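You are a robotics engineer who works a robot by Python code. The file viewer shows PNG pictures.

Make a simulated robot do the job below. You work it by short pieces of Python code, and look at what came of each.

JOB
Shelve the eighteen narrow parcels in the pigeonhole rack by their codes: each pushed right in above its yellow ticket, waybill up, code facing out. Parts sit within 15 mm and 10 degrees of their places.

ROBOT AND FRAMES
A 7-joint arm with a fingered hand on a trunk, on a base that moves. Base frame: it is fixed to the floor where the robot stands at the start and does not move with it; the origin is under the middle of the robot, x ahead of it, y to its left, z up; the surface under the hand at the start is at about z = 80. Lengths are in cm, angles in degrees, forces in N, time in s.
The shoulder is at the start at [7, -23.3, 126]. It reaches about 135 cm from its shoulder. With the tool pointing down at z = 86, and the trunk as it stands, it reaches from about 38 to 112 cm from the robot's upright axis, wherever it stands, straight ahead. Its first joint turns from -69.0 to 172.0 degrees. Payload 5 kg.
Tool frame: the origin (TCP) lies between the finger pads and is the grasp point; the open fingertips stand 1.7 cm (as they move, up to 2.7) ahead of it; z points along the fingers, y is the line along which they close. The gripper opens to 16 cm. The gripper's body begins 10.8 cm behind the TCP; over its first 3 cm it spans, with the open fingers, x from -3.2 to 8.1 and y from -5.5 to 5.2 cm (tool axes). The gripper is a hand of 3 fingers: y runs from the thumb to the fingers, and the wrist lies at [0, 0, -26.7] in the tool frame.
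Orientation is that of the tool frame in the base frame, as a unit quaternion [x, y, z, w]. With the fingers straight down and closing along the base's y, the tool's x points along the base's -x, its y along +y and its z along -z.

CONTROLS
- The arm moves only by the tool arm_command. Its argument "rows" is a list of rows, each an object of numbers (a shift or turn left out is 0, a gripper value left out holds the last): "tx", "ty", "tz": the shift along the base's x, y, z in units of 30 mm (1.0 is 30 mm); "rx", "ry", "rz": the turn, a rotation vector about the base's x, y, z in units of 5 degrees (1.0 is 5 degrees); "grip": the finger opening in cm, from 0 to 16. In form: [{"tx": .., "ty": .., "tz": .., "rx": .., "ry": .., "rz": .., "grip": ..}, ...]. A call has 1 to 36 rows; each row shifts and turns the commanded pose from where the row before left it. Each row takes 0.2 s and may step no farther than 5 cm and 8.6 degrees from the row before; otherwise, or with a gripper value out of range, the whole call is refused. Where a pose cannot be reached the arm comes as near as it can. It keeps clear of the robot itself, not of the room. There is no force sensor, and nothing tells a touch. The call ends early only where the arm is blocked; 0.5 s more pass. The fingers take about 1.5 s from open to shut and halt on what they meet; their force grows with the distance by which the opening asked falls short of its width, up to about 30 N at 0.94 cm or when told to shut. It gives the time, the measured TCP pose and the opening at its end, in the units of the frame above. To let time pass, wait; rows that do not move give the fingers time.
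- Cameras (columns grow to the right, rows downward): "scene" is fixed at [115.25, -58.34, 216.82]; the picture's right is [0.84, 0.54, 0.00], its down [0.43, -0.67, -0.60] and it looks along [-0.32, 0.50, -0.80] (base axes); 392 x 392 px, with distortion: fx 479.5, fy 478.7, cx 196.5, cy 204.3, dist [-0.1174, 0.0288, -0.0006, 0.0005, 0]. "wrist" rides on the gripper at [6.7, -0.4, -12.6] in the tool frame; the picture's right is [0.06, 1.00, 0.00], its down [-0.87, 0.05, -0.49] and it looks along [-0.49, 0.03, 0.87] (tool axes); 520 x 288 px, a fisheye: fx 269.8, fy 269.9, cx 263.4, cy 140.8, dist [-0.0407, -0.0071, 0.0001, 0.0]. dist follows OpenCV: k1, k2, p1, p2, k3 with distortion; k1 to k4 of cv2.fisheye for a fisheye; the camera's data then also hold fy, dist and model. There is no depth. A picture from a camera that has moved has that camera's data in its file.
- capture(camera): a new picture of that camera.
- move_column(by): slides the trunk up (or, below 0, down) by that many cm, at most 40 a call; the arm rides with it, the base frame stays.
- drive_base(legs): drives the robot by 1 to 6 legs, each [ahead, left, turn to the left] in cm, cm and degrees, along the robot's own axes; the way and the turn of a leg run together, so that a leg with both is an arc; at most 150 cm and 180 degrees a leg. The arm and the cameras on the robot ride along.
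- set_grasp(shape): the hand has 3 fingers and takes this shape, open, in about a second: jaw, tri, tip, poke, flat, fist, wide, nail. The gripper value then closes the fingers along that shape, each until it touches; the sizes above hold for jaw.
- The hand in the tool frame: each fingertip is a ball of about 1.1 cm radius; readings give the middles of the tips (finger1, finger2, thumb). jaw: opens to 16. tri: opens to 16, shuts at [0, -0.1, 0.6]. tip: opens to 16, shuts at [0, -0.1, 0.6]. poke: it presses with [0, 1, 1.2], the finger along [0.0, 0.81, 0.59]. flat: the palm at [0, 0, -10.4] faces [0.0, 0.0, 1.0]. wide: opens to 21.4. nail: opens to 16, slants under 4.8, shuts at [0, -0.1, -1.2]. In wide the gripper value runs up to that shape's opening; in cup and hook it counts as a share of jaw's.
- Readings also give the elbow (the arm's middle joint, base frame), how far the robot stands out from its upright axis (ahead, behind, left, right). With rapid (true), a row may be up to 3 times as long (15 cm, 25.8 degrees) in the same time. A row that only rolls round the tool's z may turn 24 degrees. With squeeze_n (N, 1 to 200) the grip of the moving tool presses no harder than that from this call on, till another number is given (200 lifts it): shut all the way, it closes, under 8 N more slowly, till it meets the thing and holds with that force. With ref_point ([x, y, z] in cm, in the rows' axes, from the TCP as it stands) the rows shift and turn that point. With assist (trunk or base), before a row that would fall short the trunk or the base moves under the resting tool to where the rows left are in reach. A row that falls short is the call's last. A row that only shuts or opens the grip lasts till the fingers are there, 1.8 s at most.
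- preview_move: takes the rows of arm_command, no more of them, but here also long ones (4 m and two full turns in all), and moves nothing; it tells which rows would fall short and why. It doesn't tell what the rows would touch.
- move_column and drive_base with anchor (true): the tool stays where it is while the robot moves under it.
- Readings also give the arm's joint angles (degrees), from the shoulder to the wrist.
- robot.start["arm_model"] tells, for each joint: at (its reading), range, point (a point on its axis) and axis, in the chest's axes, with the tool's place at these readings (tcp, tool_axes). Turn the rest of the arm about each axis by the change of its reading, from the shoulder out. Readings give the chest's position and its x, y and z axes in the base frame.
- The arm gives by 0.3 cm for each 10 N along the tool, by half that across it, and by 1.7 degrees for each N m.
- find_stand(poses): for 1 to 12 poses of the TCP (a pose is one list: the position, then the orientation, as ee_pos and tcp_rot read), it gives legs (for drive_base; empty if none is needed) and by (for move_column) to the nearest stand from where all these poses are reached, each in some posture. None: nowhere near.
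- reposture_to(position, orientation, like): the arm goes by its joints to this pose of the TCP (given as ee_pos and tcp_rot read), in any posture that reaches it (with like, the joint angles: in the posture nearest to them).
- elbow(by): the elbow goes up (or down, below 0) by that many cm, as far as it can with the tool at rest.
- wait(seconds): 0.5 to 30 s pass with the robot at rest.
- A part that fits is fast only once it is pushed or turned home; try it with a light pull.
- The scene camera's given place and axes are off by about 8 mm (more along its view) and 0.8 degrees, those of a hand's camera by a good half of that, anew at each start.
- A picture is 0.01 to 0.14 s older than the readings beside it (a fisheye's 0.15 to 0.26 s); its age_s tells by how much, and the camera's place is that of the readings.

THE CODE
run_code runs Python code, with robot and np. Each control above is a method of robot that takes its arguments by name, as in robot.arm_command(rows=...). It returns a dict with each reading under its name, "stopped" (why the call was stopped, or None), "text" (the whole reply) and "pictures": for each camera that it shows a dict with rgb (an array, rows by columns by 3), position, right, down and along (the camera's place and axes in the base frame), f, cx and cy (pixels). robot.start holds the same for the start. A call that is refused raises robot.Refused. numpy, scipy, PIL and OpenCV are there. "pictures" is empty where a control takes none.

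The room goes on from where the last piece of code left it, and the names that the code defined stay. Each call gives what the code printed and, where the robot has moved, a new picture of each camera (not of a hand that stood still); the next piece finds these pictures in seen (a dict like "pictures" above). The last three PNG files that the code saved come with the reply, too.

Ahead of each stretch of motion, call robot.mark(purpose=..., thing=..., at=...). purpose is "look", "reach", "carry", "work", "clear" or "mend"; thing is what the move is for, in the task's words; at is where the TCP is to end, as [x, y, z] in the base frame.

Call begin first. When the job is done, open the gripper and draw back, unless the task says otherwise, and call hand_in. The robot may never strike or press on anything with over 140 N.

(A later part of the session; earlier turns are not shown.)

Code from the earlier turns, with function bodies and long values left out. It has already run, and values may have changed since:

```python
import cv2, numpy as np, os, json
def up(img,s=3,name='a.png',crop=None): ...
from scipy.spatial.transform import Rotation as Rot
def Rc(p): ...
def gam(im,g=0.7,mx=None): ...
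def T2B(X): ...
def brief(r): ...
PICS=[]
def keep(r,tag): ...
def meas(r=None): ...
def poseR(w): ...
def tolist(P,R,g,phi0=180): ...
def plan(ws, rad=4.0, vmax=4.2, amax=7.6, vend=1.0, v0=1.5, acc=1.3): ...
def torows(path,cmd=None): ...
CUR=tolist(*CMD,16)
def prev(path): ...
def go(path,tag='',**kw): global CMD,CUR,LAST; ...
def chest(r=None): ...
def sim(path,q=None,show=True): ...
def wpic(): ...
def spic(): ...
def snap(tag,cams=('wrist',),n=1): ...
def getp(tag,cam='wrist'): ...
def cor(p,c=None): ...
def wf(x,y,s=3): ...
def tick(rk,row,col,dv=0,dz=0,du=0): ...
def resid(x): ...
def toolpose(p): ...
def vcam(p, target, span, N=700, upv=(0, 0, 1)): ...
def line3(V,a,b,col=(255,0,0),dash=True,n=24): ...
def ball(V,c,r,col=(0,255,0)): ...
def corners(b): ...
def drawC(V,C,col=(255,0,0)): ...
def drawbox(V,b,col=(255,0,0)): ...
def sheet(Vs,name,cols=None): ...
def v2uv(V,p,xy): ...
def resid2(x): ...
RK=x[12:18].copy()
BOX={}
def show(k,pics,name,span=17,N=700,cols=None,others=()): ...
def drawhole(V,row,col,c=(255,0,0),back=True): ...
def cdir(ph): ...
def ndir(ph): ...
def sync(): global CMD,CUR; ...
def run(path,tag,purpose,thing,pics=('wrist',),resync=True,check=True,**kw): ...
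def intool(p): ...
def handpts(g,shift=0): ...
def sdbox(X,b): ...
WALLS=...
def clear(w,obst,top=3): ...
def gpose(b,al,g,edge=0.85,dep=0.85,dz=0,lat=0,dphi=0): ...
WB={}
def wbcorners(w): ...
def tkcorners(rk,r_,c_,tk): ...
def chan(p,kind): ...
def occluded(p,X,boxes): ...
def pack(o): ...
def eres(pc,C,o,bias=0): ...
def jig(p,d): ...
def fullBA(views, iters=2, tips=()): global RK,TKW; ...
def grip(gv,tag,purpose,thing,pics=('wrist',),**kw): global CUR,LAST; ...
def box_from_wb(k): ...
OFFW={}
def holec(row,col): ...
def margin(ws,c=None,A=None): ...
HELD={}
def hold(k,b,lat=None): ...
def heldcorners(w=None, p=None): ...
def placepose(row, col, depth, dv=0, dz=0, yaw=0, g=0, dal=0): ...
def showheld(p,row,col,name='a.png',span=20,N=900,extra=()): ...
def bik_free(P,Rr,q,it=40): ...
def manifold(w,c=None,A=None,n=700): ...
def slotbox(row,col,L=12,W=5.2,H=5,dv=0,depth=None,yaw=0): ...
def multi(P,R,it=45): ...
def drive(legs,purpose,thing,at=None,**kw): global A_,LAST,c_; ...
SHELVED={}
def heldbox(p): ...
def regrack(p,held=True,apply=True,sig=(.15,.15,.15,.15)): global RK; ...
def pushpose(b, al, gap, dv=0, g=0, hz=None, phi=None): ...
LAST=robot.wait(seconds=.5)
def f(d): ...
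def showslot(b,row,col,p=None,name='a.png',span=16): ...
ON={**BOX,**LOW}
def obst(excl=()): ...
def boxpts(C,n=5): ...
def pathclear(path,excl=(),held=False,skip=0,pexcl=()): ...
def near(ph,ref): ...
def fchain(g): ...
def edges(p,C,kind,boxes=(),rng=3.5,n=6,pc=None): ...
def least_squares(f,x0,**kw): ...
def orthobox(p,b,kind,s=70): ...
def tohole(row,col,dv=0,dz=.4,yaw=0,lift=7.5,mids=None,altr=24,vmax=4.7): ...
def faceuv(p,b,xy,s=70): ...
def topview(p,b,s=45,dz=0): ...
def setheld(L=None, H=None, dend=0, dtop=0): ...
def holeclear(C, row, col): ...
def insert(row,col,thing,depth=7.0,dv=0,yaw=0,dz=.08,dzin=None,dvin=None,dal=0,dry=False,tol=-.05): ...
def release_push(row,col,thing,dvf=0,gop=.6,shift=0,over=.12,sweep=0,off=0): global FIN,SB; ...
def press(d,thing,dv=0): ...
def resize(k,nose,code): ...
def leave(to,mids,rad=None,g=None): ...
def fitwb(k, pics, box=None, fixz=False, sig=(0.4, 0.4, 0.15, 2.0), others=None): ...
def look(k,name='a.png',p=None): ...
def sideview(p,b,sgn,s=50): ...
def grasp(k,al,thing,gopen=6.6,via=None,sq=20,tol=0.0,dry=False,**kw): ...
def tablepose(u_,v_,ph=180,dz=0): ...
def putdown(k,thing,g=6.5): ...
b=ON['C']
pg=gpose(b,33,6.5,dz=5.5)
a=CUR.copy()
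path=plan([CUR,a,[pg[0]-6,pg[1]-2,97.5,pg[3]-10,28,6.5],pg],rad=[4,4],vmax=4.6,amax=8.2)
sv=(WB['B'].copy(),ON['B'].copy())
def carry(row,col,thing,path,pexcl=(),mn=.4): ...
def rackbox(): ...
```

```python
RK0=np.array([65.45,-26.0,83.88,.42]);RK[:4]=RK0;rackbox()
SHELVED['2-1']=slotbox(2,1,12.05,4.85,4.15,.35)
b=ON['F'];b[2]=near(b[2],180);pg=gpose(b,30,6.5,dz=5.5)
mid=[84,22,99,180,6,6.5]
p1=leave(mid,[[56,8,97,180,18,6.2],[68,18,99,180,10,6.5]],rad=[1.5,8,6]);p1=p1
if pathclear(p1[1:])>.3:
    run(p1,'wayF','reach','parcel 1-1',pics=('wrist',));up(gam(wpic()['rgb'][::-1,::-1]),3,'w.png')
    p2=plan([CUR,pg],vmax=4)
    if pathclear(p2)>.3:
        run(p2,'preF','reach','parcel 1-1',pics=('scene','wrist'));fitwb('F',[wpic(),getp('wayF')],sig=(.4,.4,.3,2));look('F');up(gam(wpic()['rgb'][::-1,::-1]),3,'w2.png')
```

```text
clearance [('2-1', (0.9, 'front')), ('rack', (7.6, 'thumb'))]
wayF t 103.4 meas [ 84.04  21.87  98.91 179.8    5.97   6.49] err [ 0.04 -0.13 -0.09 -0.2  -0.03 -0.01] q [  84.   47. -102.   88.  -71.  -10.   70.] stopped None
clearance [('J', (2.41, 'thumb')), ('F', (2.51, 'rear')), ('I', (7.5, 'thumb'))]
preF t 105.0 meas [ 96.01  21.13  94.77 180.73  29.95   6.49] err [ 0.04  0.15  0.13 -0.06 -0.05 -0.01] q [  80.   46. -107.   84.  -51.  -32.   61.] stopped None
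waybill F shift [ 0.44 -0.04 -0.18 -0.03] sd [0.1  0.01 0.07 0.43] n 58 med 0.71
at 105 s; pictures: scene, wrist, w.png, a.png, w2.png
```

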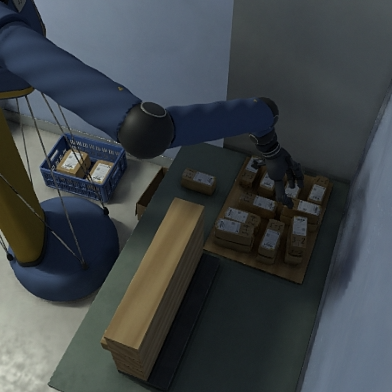

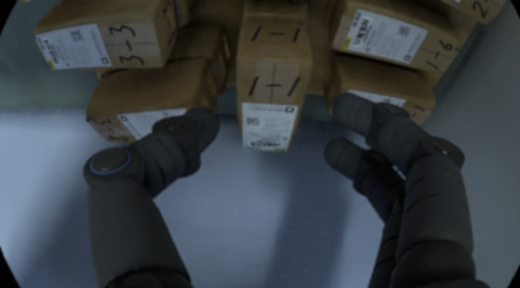

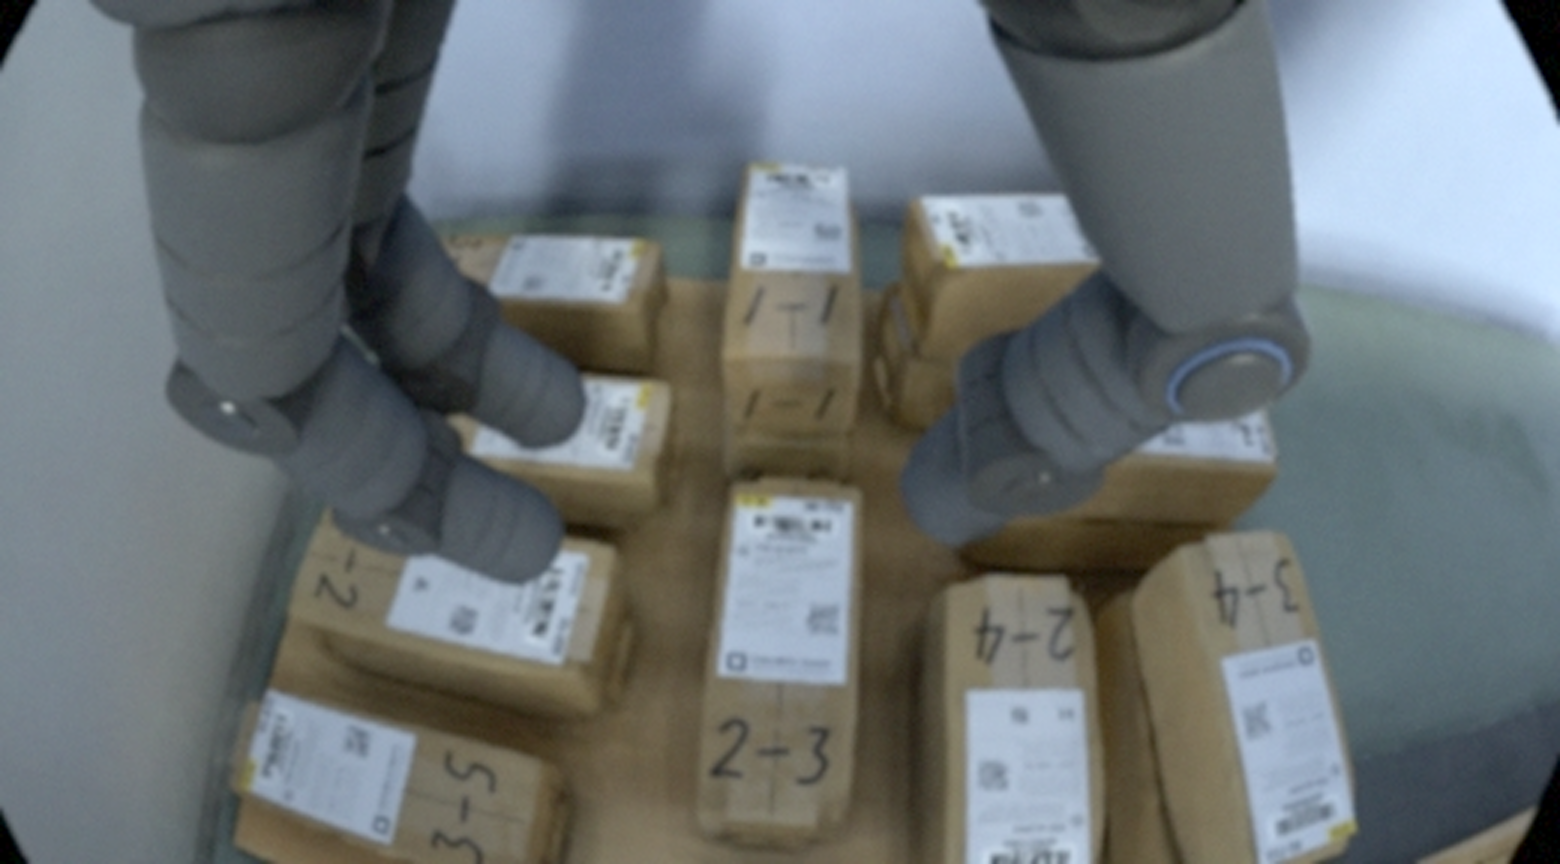

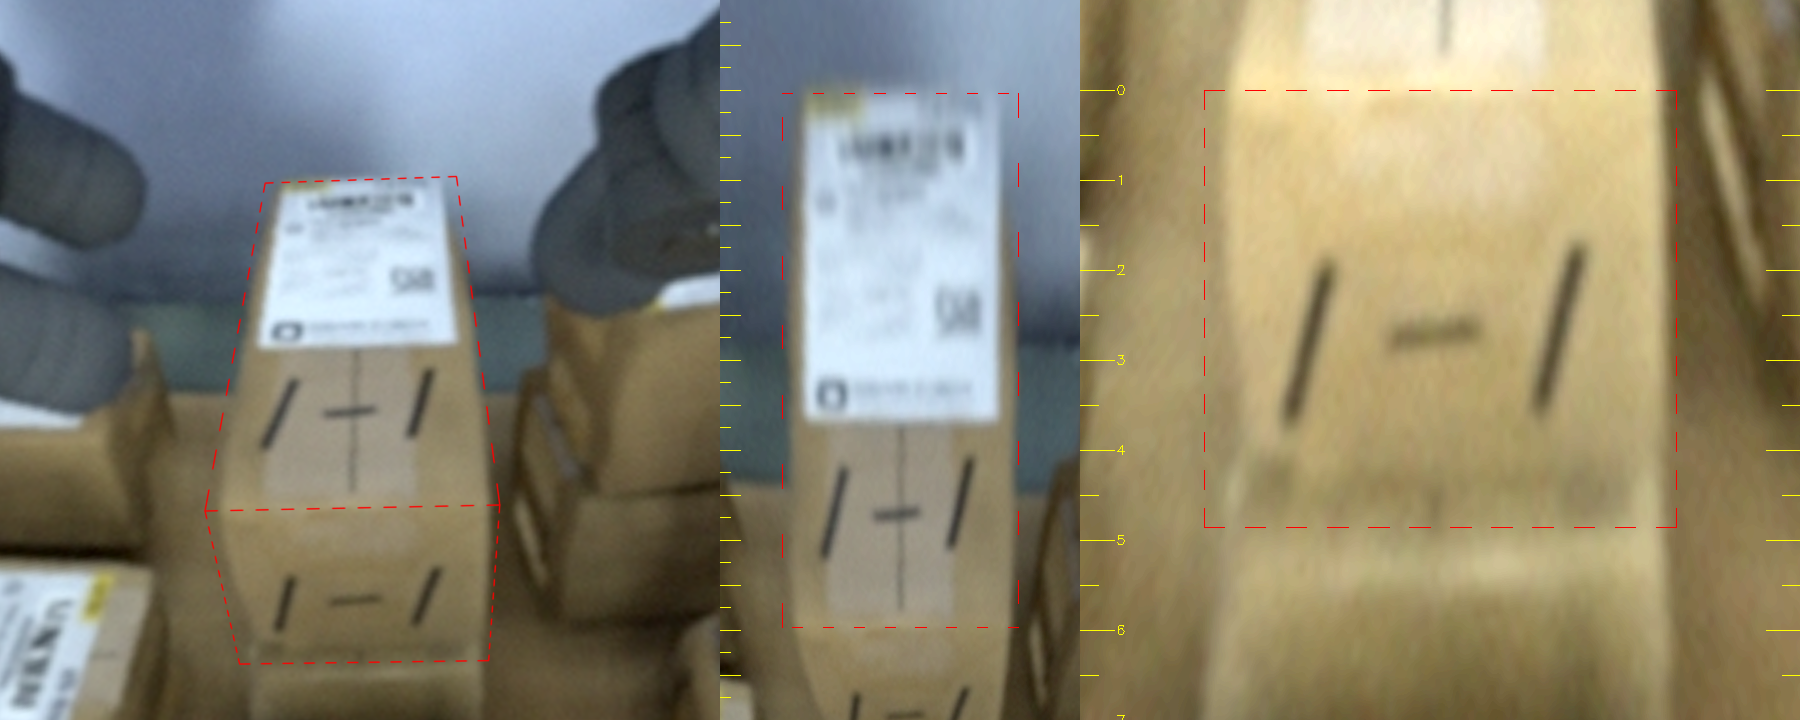

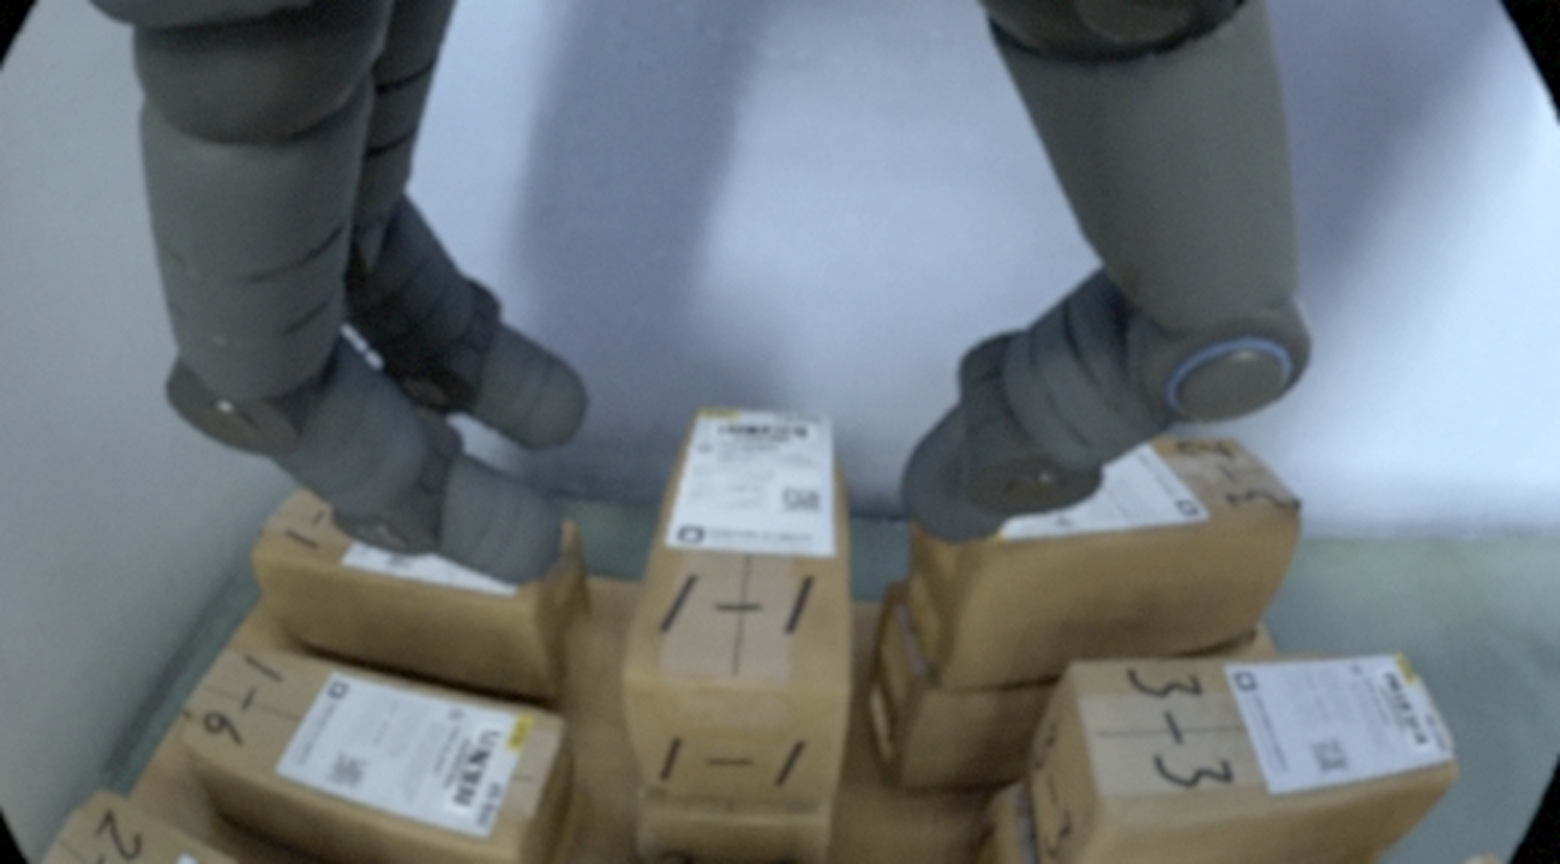

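```python
ON['F'][5]=85.8;ON['f'][6]=85.8;ON['F'][4]=5.0
grasp('F',30,'parcel 1-1',gopen=6.2)
carry(1,1,'parcel 1-1',tohole(1,1,.3,.55,lift=5,mids=[[70,17,95,183,26,0]],altr=24),pexcl=('f',))
```

```text
clearance [('J', (0.58, 'thumb')), ('F', (0.6, 'rear'))]
hF t 107.5 meas [ 96.44  20.96  88.96 180.85  30.1    4.58] err [ 0.03  0.02 -0.    0.08  0.1   4.58] q [  76.   45. -108.   79.  -45.  -31.   58.] stopped None
[[1.42, 3.36, 0.53], [-1.49, 3.41, 0.57], [0.0, -3.47, 0.45]]
{'k': 'F', 'al': np.float64(30.104138407749584), 'ax': np.float64(4.044583822511811), 'lat': 0.0, 'dz': np.float64(-3.1599999999999966), 'L': np.float64(11.85), 'W': 4.63, 'H': np.float64(4.242553209149435), 'pitch': 0.0, 'dphi': 0.0} lat before 0.022760840001972166
Traceback (most recent call last):
  File "code64", line 3, in <module>
    grasp('F',30,'parcel 1-1',gopen=6.2)
    ~~~~~^^^^^^^^^^^^^^^^^^^^^^^^^^^^^^^
  File "code59", line 12, in grasp
    if not 4.6<r['opening']<5.8: raise RuntimeError('odd opening')
                                 ^^^^^^^^^^^^^^^^^^^^^^^^^^^^^^^^^
RuntimeError: odd opening
at 107 s; pictures: scene, wrist
```

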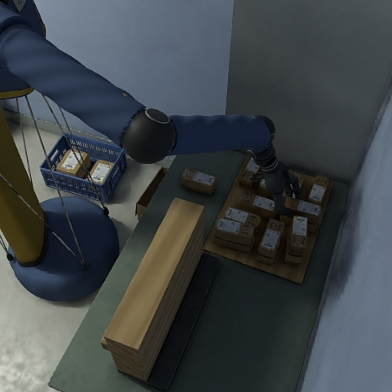

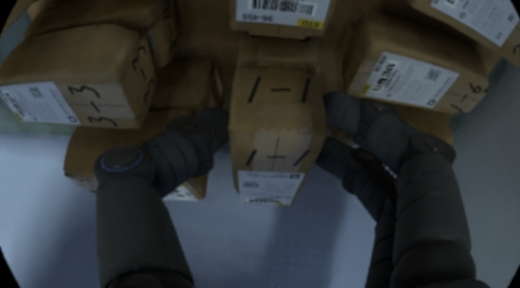

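```python
def grasp(k,al,thing,gopen=6.6,via=None,sq=20,tol=0.0,dry=False,**kw):
    b=ON[k];b[2]=near(b[2],CUR[3]);g=gpose(b,al,gopen,**kw);mid=g.copy();mid[2]+=2.8
    path=plan([CUR]+(via or [mid])+[g],rad=1.5,vmax=2,vend=.45,v0=1,acc=.6)
    if via is None: path[:,5]=gopen
    cl=pathclear(path,pexcl=(k,))
    if dry: return path
    if cl<tol: raise RuntimeError('grip too tight')
    sh=g.copy();sh[5]=0;path=np.vstack([path,g,sh])
    r=run(path,'h'+k,'reach',thing,squeeze_n=sq);print(r['fingertips'])
    hold(k,b);ON.pop(k);CUR[5]=0;HELD['W']=r['opening']+.15
    if not 4.3<r['opening']<5.8 or abs(r['fingertips'][0][1]-r['fingertips'][1][1])>.45: raise RuntimeError('odd opening')
HELD['W']=4.8
carry(1,1,'parcel 1-1',tohole(1,1,.3,.55,lift=5,mids=[[70,17,95,183,26,0]],altr=24),pexcl=('f',))
```

```text
17 rows
clearance [('rack', (1.3, 'parcel')), ('J', (1.78, 'parcel')), ('2-1', (2.28, 'parcel')), ('e', (2.7, 'parcel')), ('j', (3.01, 'parcel'))]
piF t 111.4 meas [ 53.74  -7.61  88.7  180.71  30.1    4.54] err [-0.31 -0.1   0.11  0.29 -0.01  4.54] q [  58.   82. -120.  131.   -5.  -61.   32.] stopped None
[[1.42, 3.36, 0.53], [-1.49, 3.41, 0.57], [-0.05, -3.41, 0.5]]
rack shift [ 0.26  0.04  0.06 -0.04  0.35] sd [0.04 0.03 0.02 0.14] n 6 med 0.47 -> [ 65.71 -25.96  83.94   0.38]
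at 111 s; pictures: scene, wrist, a.png
```

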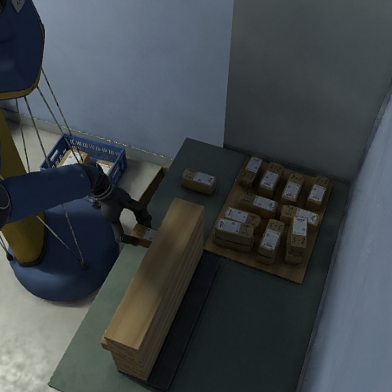

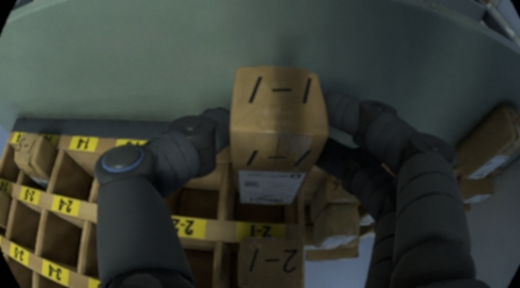

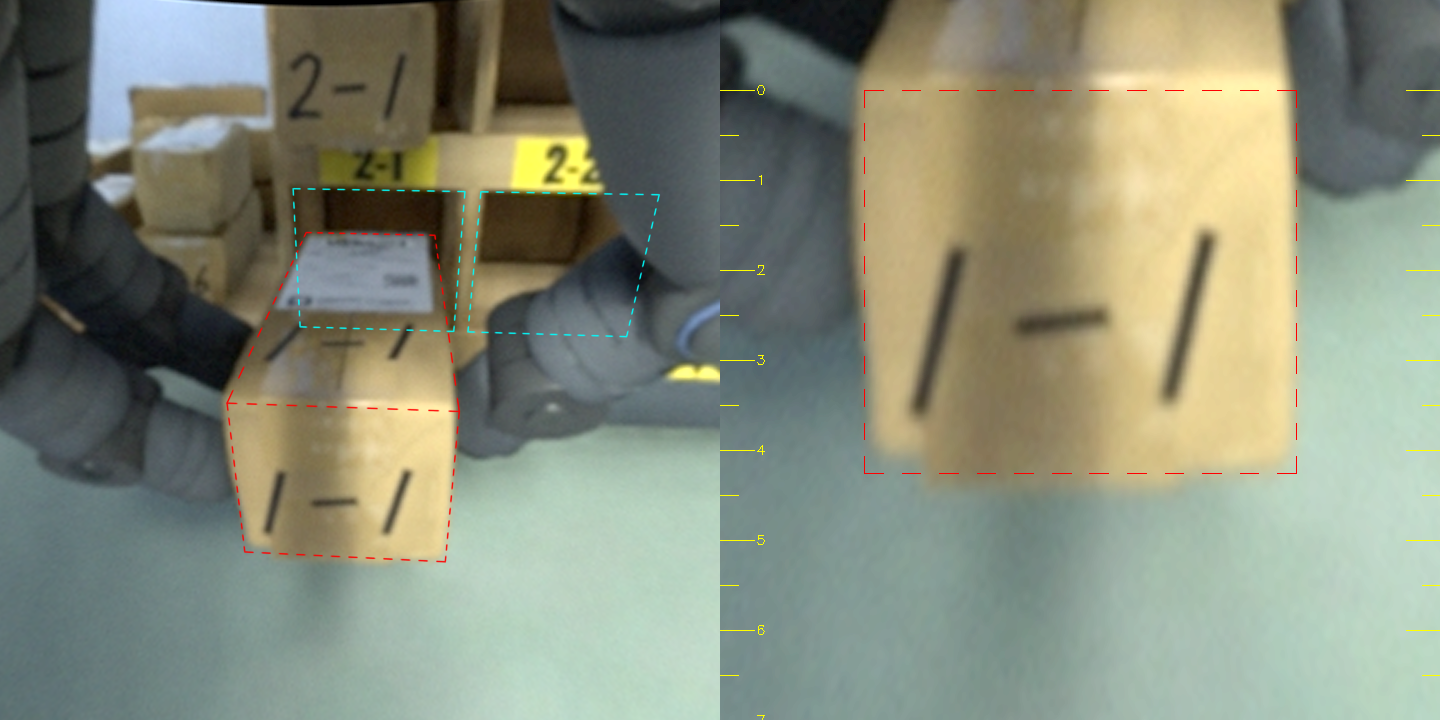

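```python
RK[0]-=.1;rackbox();setheld(L=11.8,H=4.3,dend=-.1)
insert(1,1,'parcel 1-1',dv=.7,depth=6.9)
release_push(1,1,'parcel 1-1',dvf=.8,over=.2)
```

```text
hole gaps L,R,floor,ceil [0.25 1.28 0.08 1.16]
clearance [('rack', (0.44, 'front')), ('2-1', (2.02, 'front')), ('table', (4.92, 'parcel')), ('board', (5.2, 'parcel')), ('H', (7.15, 'parcel'))]
open [(0.49, 'rack', 'front'), (1.73, 'rack', 'thumb'), (2.05, '2-1', 'front'), (2.15, '2-1', 'thumb')]
inF t 113.3 meas [ 62.45  -6.97  88.38 180.01  30.21   4.53] err [ 0.09  0.03  0.14 -0.37  0.11  4.53] q [  66.   80. -118.  124.  -21.  -54.   44.] stopped None
back (0.25, 'own', 'rear') push (2.03, '2-1', 'front')
relF t 115.9 meas [ 57.22 -10.68  86.95 180.15  30.22   5.36] err [-0.04  0.11  0.09 -0.23  0.12 -0.04] q [  60.   84. -121.  126.   -5.  -55.   32.] stopped None
puF t 117.2 meas [ 59.26 -10.69  86.78 180.67  29.72   5.22] err [-0.36  0.03 -0.08  0.29 -0.38 -0.18] q [  61.   84. -119.  124.  -10.  -53.   34.] stopped None
short by 0.36
at 117 s; pictures: scene, wrist, a.png
```

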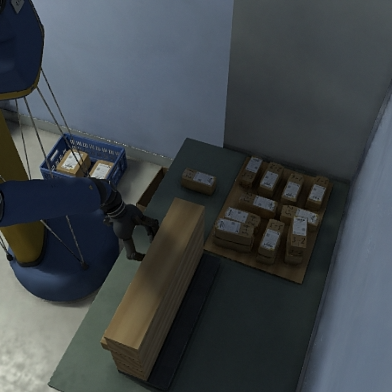

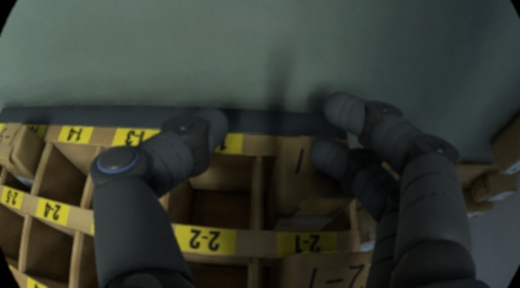

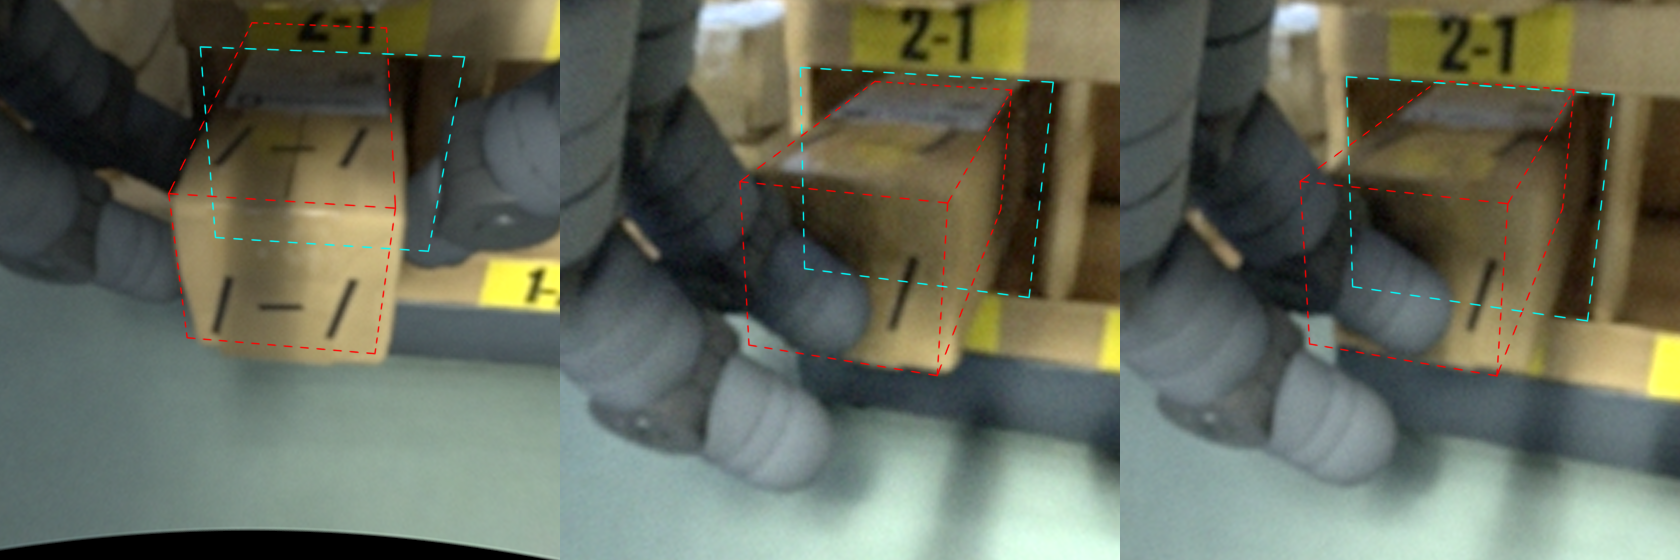

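```python
ims=[gam(cv2.resize(getp(t)['rgb'][::-1,::-1][60:250,150:340],None,fx=3,fy=3,interpolation=cv2.INTER_CUBIC)) for t in ('hF','piF','inF','hC','piC','inC')]
for im in ims:
    for i in range(0,570,57): cv2.line(im,(i,0),(i,8),(255,0,0),1);cv2.line(im,(0,i),(8,i),(255,0,0),1)
sheet(ims,'a.png',3)
for t in ('piF','inF','relF','puF','piC','inC','puC'): print(t,getp(t)['tips'],end=' ');regrack(getp(t),held=t[:2] in('pi','in'),apply=False)
```

```text
piF [[1.42, 3.36, 0.53], [-1.49, 3.41, 0.57], [-0.05, -3.41, 0.5]] rack shift [ 0.1   0.01  0.   -0.03  0.34] sd [0.04 0.03 0.02 0.14] n 6 med 0.47 -> [ 65.71 -25.95  83.95   0.35]
inF [[1.54, 3.32, 0.64], [-1.45, 3.3, 0.66], [-0.05, -3.41, 0.5]] rack shift [-0.06 -0.13 -0.02  0.16  0.38] sd [0.02 0.02 0.02 0.12] n 6 med 0.18 -> [ 65.55 -26.08  83.93   0.55]
relF [[1.47, 3.78, 0.61], [-1.46, 3.71, 0.64], [0.0, -3.9, 0.54]] rack shift [-0.15 -0.38  0.11  0.11  0.39] sd [0.03 0.02 0.02 0.14] n 6 med 0.18 -> [ 65.46 -26.34  84.05   0.5 ]
puF [[1.47, 3.78, 0.61], [-1.48, 3.34, 0.42], [0.0, -3.9, 0.54]] rack shift [-0.02 -0.04  0.01  0.05  0.37] sd [0.03 0.02 0.01 0.13] n 6 med 0.2 -> [ 65.59 -26.    83.96   0.43]
piC [[1.5, 3.33, 0.62], [-1.58, 3.38, 0.55], [0.05, -3.38, 0.47]] rack shift [ 0.04  0.03 -0.09  0.08  0.4 ] sd [0.03 0.02 0.02 0.11] n 8 med 0.21 -> [ 65.65 -25.93  83.85   0.47]
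inC [[1.5, 3.33, 0.62], [-1.51, 3.28, 0.64], [0.05, -3.38, 0.47]] rack shift [ 0.07 -0.21 -0.08  0.12  0.43] sd [0.02 0.01 0.01 0.09] n 10 med 0.27 -> [ 65.68 -26.17  83.86   0.5 ]
puC [[1.5, 3.69, 0.62], [-1.49, 3.5, 0.52], [-0.04, -3.95, 0.6]] rack shift [-0.16 -0.16  0.02  0.3   0.38] sd [0.02 0.01 0.01 0.1 ] n 10 med 0.22 -> [ 65.45 -26.11  83.96   0.68]
at 117 s; pictures: a.png
```

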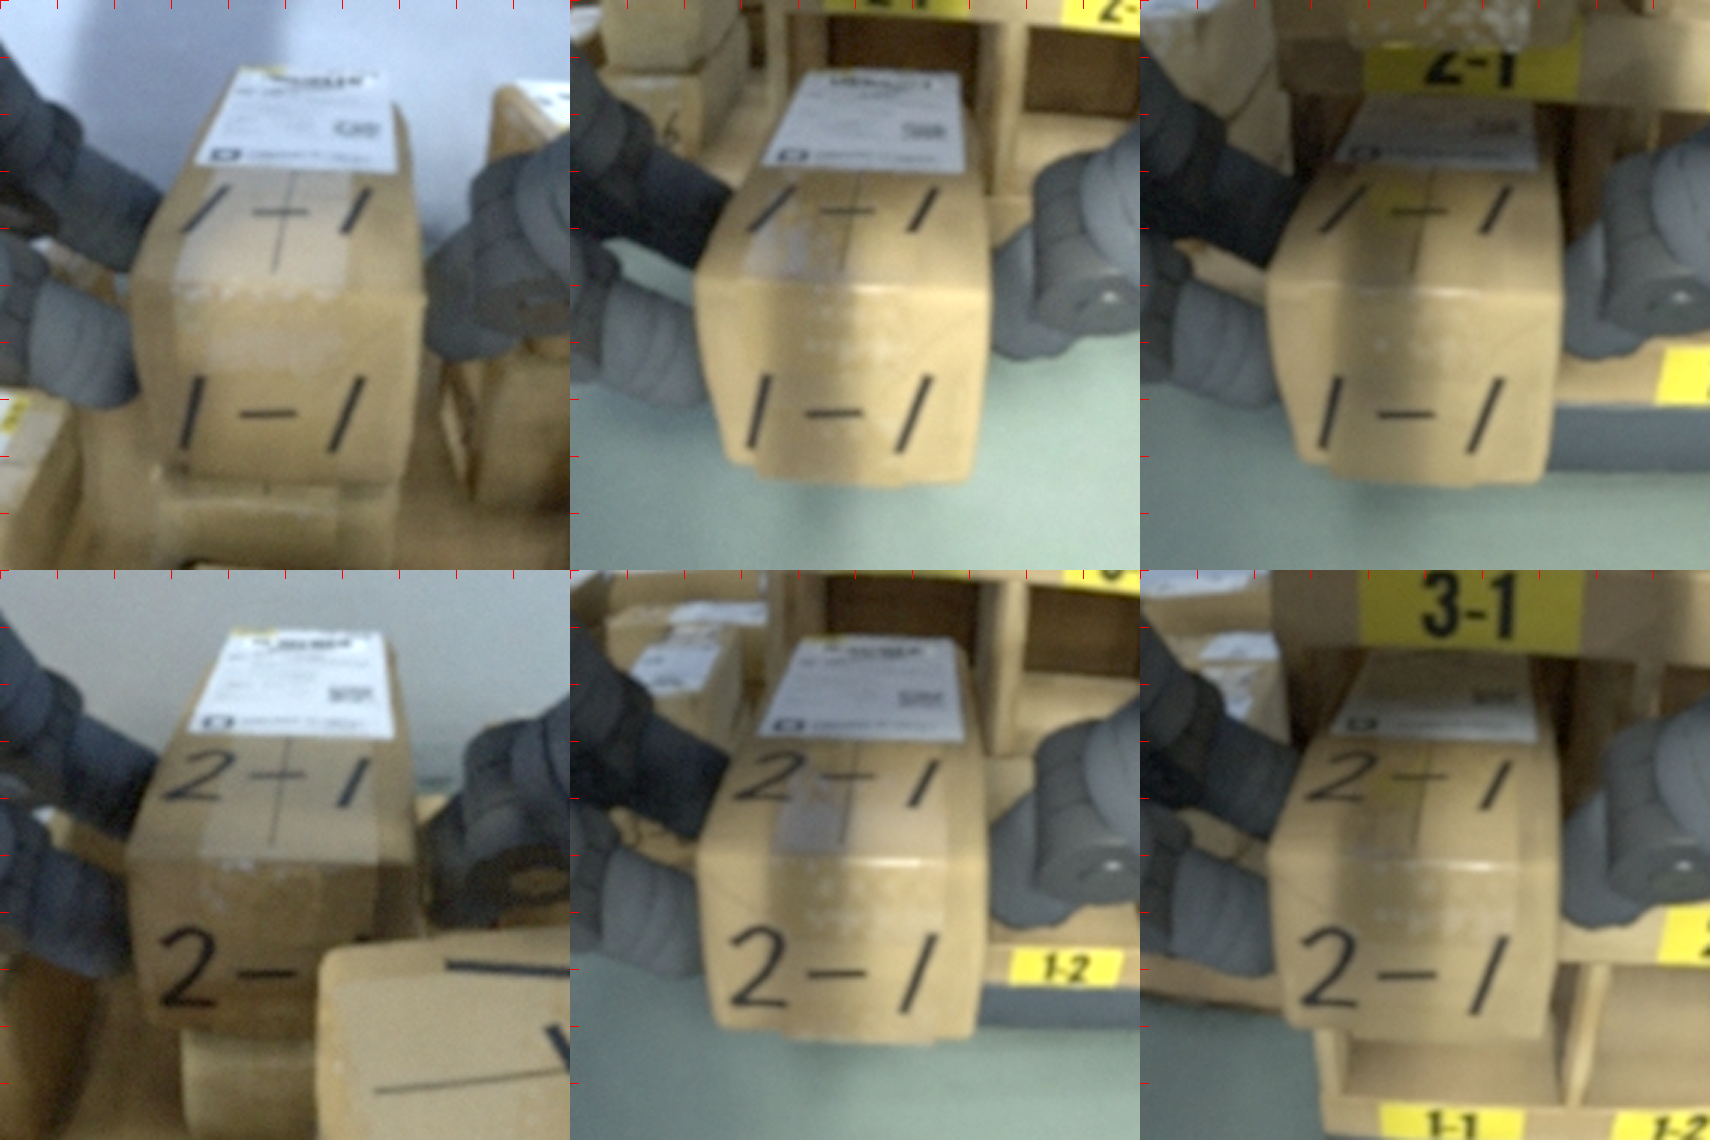

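```python
ps_=[p for p in PICS if p['cam']=='wrist' and p['tag'] in ('start','rackL','way1','way2','gE','hE','bkE2','turnE')]
Ts=[];Rs=[]
for p in ps_:
    P,R=p['ee'],Rot.from_quat(p['q']/np.linalg.norm(p['q'])).as_matrix();Ts.append(R.T@(p['position']-P));Rs.append(R.T@Rc(p).T)
print(np.array(Ts));CAMT=np.median(Ts,0);CAMR=Rot.from_matrix(np.array(Rs)).mean().as_matrix()
def tool_from_cam(p):
    R=Rc(p).T@CAMR.T;return p['position']-R@CAMT,R
def snap(tag,cams=('wrist',),n=1):
    robot.capture(camera='wrist')
    got={}
    for c in cams[::-1] if cams[0]=='wrist' else cams:
        got[c]=dict(robot.capture(camera=c)['pictures'][c])
    P,R=tool_from_cam(got['wrist'])
    for c,p in got.items():
        p.update(tag=tag,cam=c,ee=P,q=Rot.from_matrix(R).as_quat(),tips=LAST.get('fingertips'),open=LAST.get('opening'));PICS.append(p)
    LAST['ee_pos']=list(P);LAST['tcp_rot']=list(Rot.from_matrix(R).as_quat())
def run(path,tag,purpose,thing,pics=('wrist',),resync=True,check=True,**kw):
    if check:
        rows,_=torows(path)
        if len(rows)<=36:
            o=robot.preview_move(rows=rows)
            if 'every row' not in o['text']: print(o['text']);raise RuntimeError('not in reach')
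    robot.mark(purpose=purpose,thing=thing,at=[float(a) for a in T2B(path[-1][:3])])
    r=go(path,tag,**kw)
    if pics: snap(tag,pics);print('   settled err',(tolist(*meas(),0,CUR[3])-CUR)[:5])
    if resync: sync()
    return r
RK[:4]=RK0;rackbox();SHELVED['1-1']=slotbox(1,1,11.9,4.85,4.5,.35)
resize('J',-.1,0)
b=ON['J'];b[2]=near(b[2],270);pg=gpose(b,22,6.5,dz=5.5);print(pg)
path=leave(pg,[[55,9,93,182,20,6],[68,14,98,205,15,6.5],[pg[0]-6,pg[1]+3,99,pg[3]-8,20,6.5]]);print(len(path))
if pathclear(path[1:])>.3:
    run(path,'preJ','reach','parcel 3-2',pics=('scene','wrist'));fitwb('J',[wpic()],sig=(.4,.4,.1,2));look('J');up(gam(wpic()['rgb'][::-1,::-1]),3,'w.png')
```

```text
[[  6.84  -0.3  -12.68]
 [  6.86  -0.5  -12.69]
 [  6.8   -0.31 -12.57]
 [  6.81  -0.37 -12.63]
 [  6.73  -0.26 -12.68]
 [  6.77  -0.26 -12.65]
 [  6.71  -0.36 -12.59]
 [  6.82  -0.35 -12.6 ]]
[102.35   6.17  95.84 281.23  22.     6.5 ]
21
clearance [('1-1', (1.09, 'front')), ('J', (2.84, 'rear')), ('2-1', (3.25, 'front')), ('wall', (3.86, 'thumb')), ('rack', (4.39, 'cam'))]
preJ t 122.6 meas [102.4    6.15  95.86 281.16  22.23   6.43] err [ 0.06 -0.02  0.02 -0.08  0.23 -0.07] q [  84.   46. -118.   47.  -50.   38.  -61.] stopped None
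   settled err [ 0.01  0.27 -0.01 -0.11  0.4 ]
waybill J shift [-0.15  0.31 -0.02 -0.22] sd [0.02 0.07 0.06 0.48] n 36 med 0.38
at 123 s; pictures: scene, wrist, a.png, w.png
```

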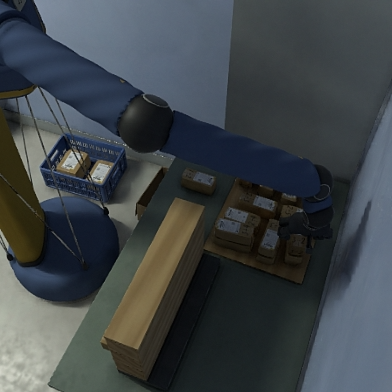

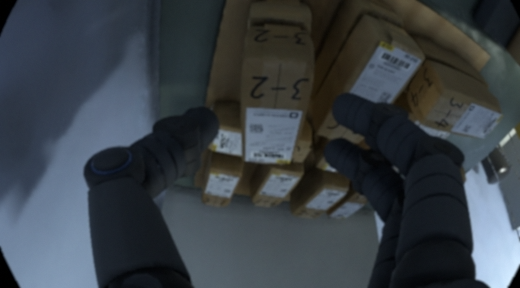

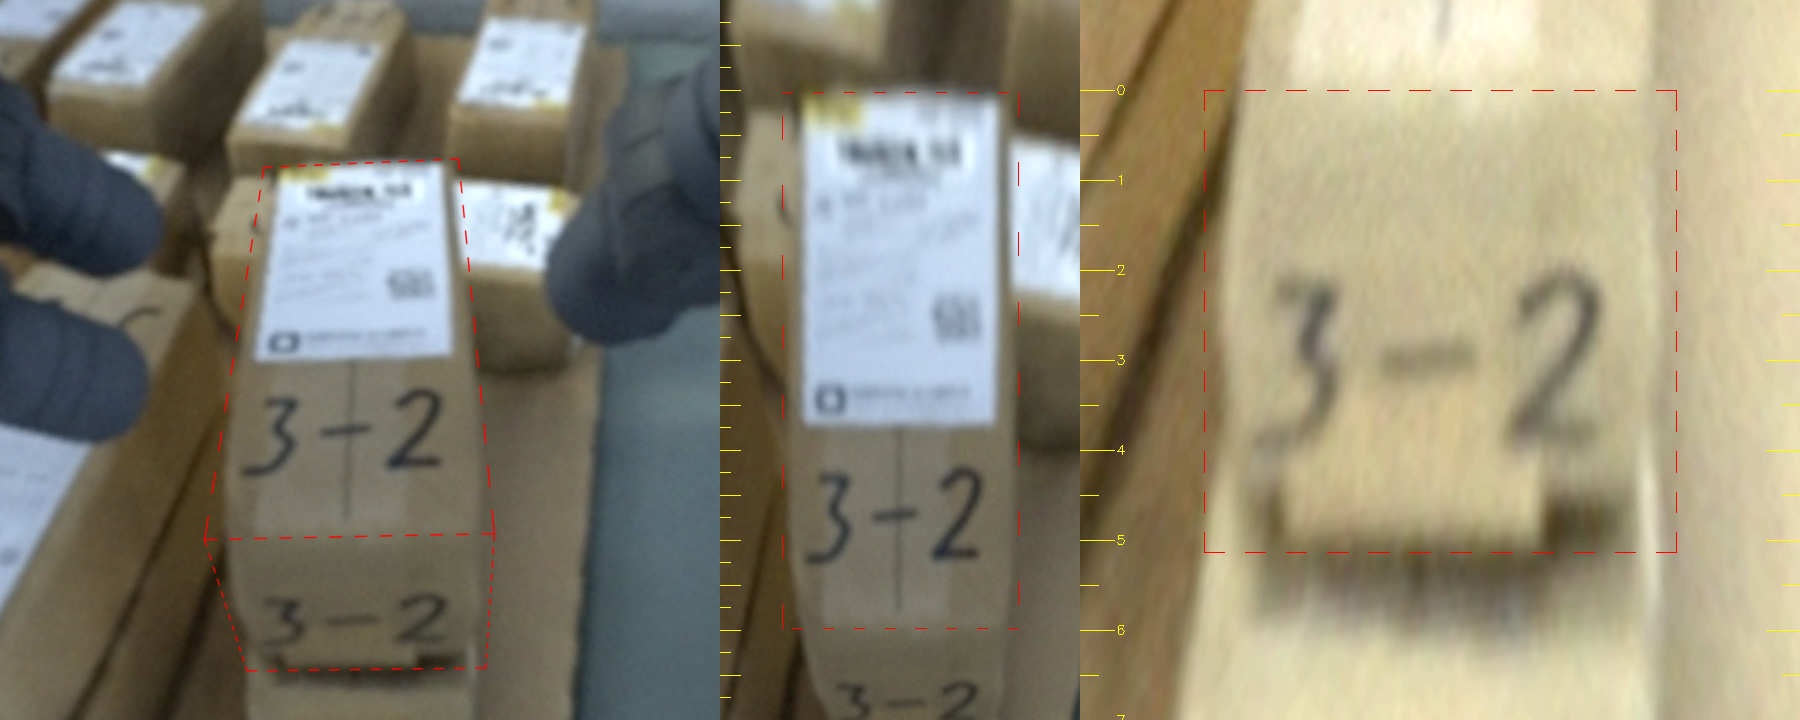

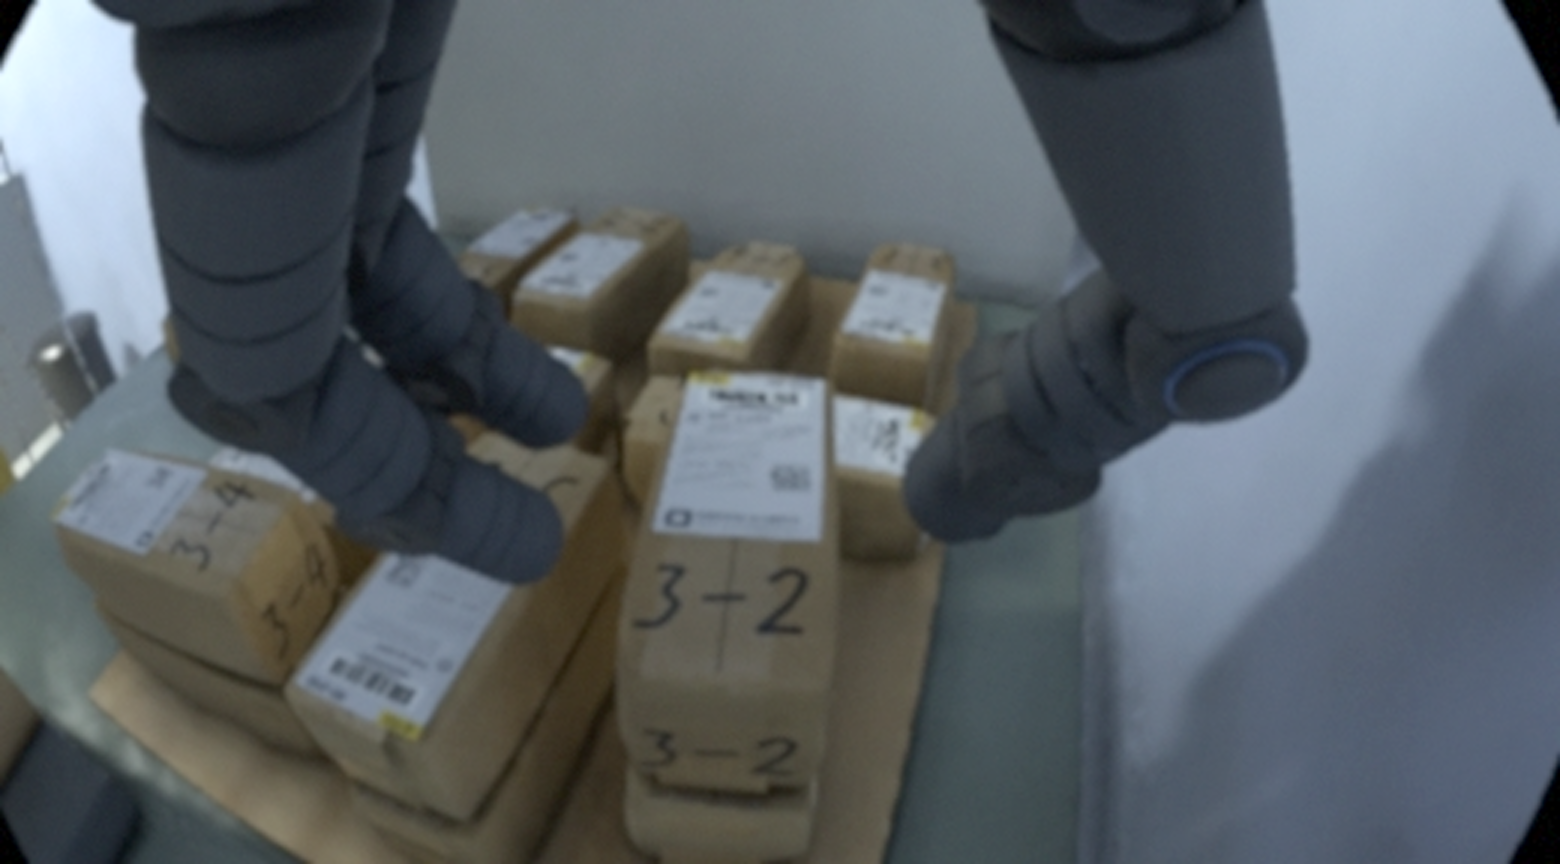

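```python
ON['J'][5]=86.25;ON['j'][6]=86.25;ON['J'][4]=4.95;resize('J',0,-.1)
grasp('J',22,'parcel 3-2',gopen=6.2)
def tohole(row,col,dv=0,dz=.4,yaw=0,lift=7.5,mids=None,altr=24,vmax=4.7,gap=1.3,ut=52.9,zmid=None,backup=1.0):
    pre=placepose(row,col,-gap,dv,dz,yaw);pre[3]=near(pre[3],180)
    a=CUR.copy();a[2]+=lift;zt=max(a[2]+.5,95)
    back=pre.copy();back[0]=min(back[0]-backup,ut) if backup else back[0]
    zz=zmid or (min(pre[2]+2,95) if row<3 else 97)
    ws=[CUR,a]+mids+[[ut,7,(zz+zt)/2,181,altr-2,0]]+([[ut,-12,zz,180,altr+3,0]] if col>=4 else [])+[back,pre]
    path=plan(ws,rad=[3.5]+[8]*(len(ws)-4)+[1.5],vmax=vmax,amax=8.2);path[:,5]=0
    return path
path=tohole(3,2,0,.5,lift=6,mids=[[88,13,97.5,255,20,0],[66,15,97,200,18,0]],altr=18,gap=1.0,ut=53.6,backup=.4)
print(path[-1],margin([path[-1]])[:2]);pathclear(path[2:],held=True,pexcl=('j',));prev(path);
```

```text
clearance [('J', (0.62, 'rear'))]
hJ t 125.1 meas [102.32   6.33  90.15 281.06  21.81   4.64] err [ 0.17 -0.24 -0.18  0.05 -0.19  4.64] q [  79.   44. -118.   41.  -47.   39.  -61.] stopped None
   settled err [ 0.03 -0.12 -0.19  0.2  -0.22]
[[1.47, 3.45, 0.57], [-1.41, 3.3, 0.62], [0.02, -3.54, 0.49]]
{'k': 'J', 'al': np.float64(21.780562733569983), 'ax': np.float64(4.01057916884115), 'lat': 0.0, 'dz': np.float64(-3.889702602638806), 'L': np.float64(11.8), 'W': 4.6899999999999995, 'H': np.float64(4.931366345767742), 'pitch': 0.0, 'dphi': 0.0} lat before 0.008304997159347365
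[ 54.46 -15.12 105.29 180.42  21.78   0.  ] (array([3.89]), array([[ 64.64, 101.01, -96.37, 140.11, -52.68, -39.29,  56.39]]))
clearance [('2-1', (-0.26, 'parcel')), ('I', (0.89, 'parcel')), ('rack', (1.0, 'parcel')), ('H', (3.71, 'parcel')), ('f', (3.84, 'parcel'))]
22 rows: every row is in reach
fingertips at the last pose, as now bent (base frame): [[54.7, -0.7, 104.3], [57.4, -0.2, 105.4], [57.4, -7.2, 105.0]]
at 125 s; pictures: scene, wrist
```

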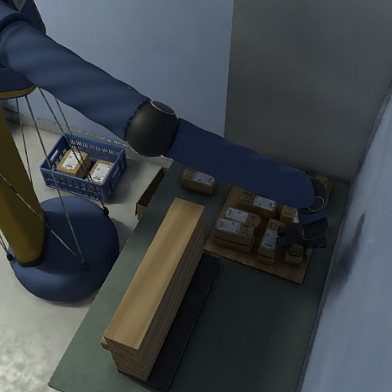

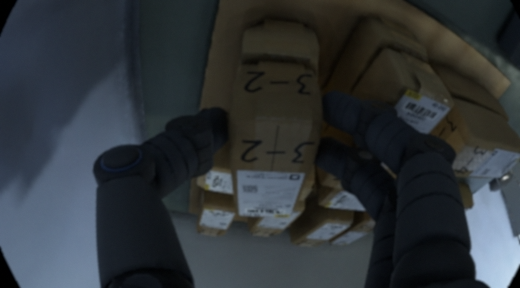

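```python
def tryrun(cands,pexcl=(),mn=.5,held=True,skip=2):
    for path in cands:
        path=path.copy()
        if held: path[:,5]=0
        c=pathclear(path[skip:],held=held,pexcl=pexcl);rows,_=torows(path)
        if c<mn: continue
        o=robot.preview_move(rows=rows[:36]);print(len(rows),o['text'][:230])
        if 'every row' in o['text']: return path
    raise RuntimeError('no candidate')
pre=placepose(3,2,-1.0,0,.5);pre[3]=near(pre[3],180);a=CUR.copy();a[2]+=7
mk=lambda al,z1,u1: plan([CUR,a,[88,13,98.5,255,20,0],[64,14,100,200,al,0],[u1,4,z1,181,al,0],[pre[0]-.3,pre[1]+1,pre[2],180,pre[4],0],pre],rad=[3.5,8,6,5,1],vmax=4.7,amax=8.2)
path=tryrun([mk(18,104.5,54.2),mk(14,104.5,54.4),mk(10,105,54.6)],pexcl=('j',))
carry(3,2,'parcel 3-2',path,pexcl=('j',))
```

```text
clearance [('rack', (1.0, 'parcel')), ('I', (1.3, 'parcel')), ('2-1', (3.53, 'parcel')), ('f', (4.3, 'parcel')), ('H', (4.58, 'parcel'))]
21 every row is in reach
fingertips at the last pose, as now bent (base frame): [[54.7, -0.7, 104.3], [57.4, -0.2, 105.4], [57.4, -7.2, 105.0]]
21 rows
clearance [('rack', (1.0, 'parcel')), ('I', (1.3, 'parcel')), ('2-1', (3.53, 'parcel')), ('f', (4.3, 'parcel')), ('H', (4.58, 'parcel'))]
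piJ t 130.6 meas [ 54.55 -15.17 105.45 180.    21.67   4.61] err [ 0.09 -0.05  0.16 -0.42 -0.11  4.61] q [  85.  102. -112.  140.  -59.  -39.   58.] stopped None
   settled err [ 0.23 -0.12  0.17 -0.24 -0.09]
[[1.45, 3.32, 0.63], [-1.52, 3.36, 0.7], [0.01, -3.38, 0.41]]
rack shift [ 0.2   0.06 -0.01  0.01  0.4 ] sd [0.05 0.03 0.05 0.09] n 8 med 0.24 -> [ 65.65 -25.94  83.87   0.43]
at 131 s; pictures: scene, wrist, a.png
```

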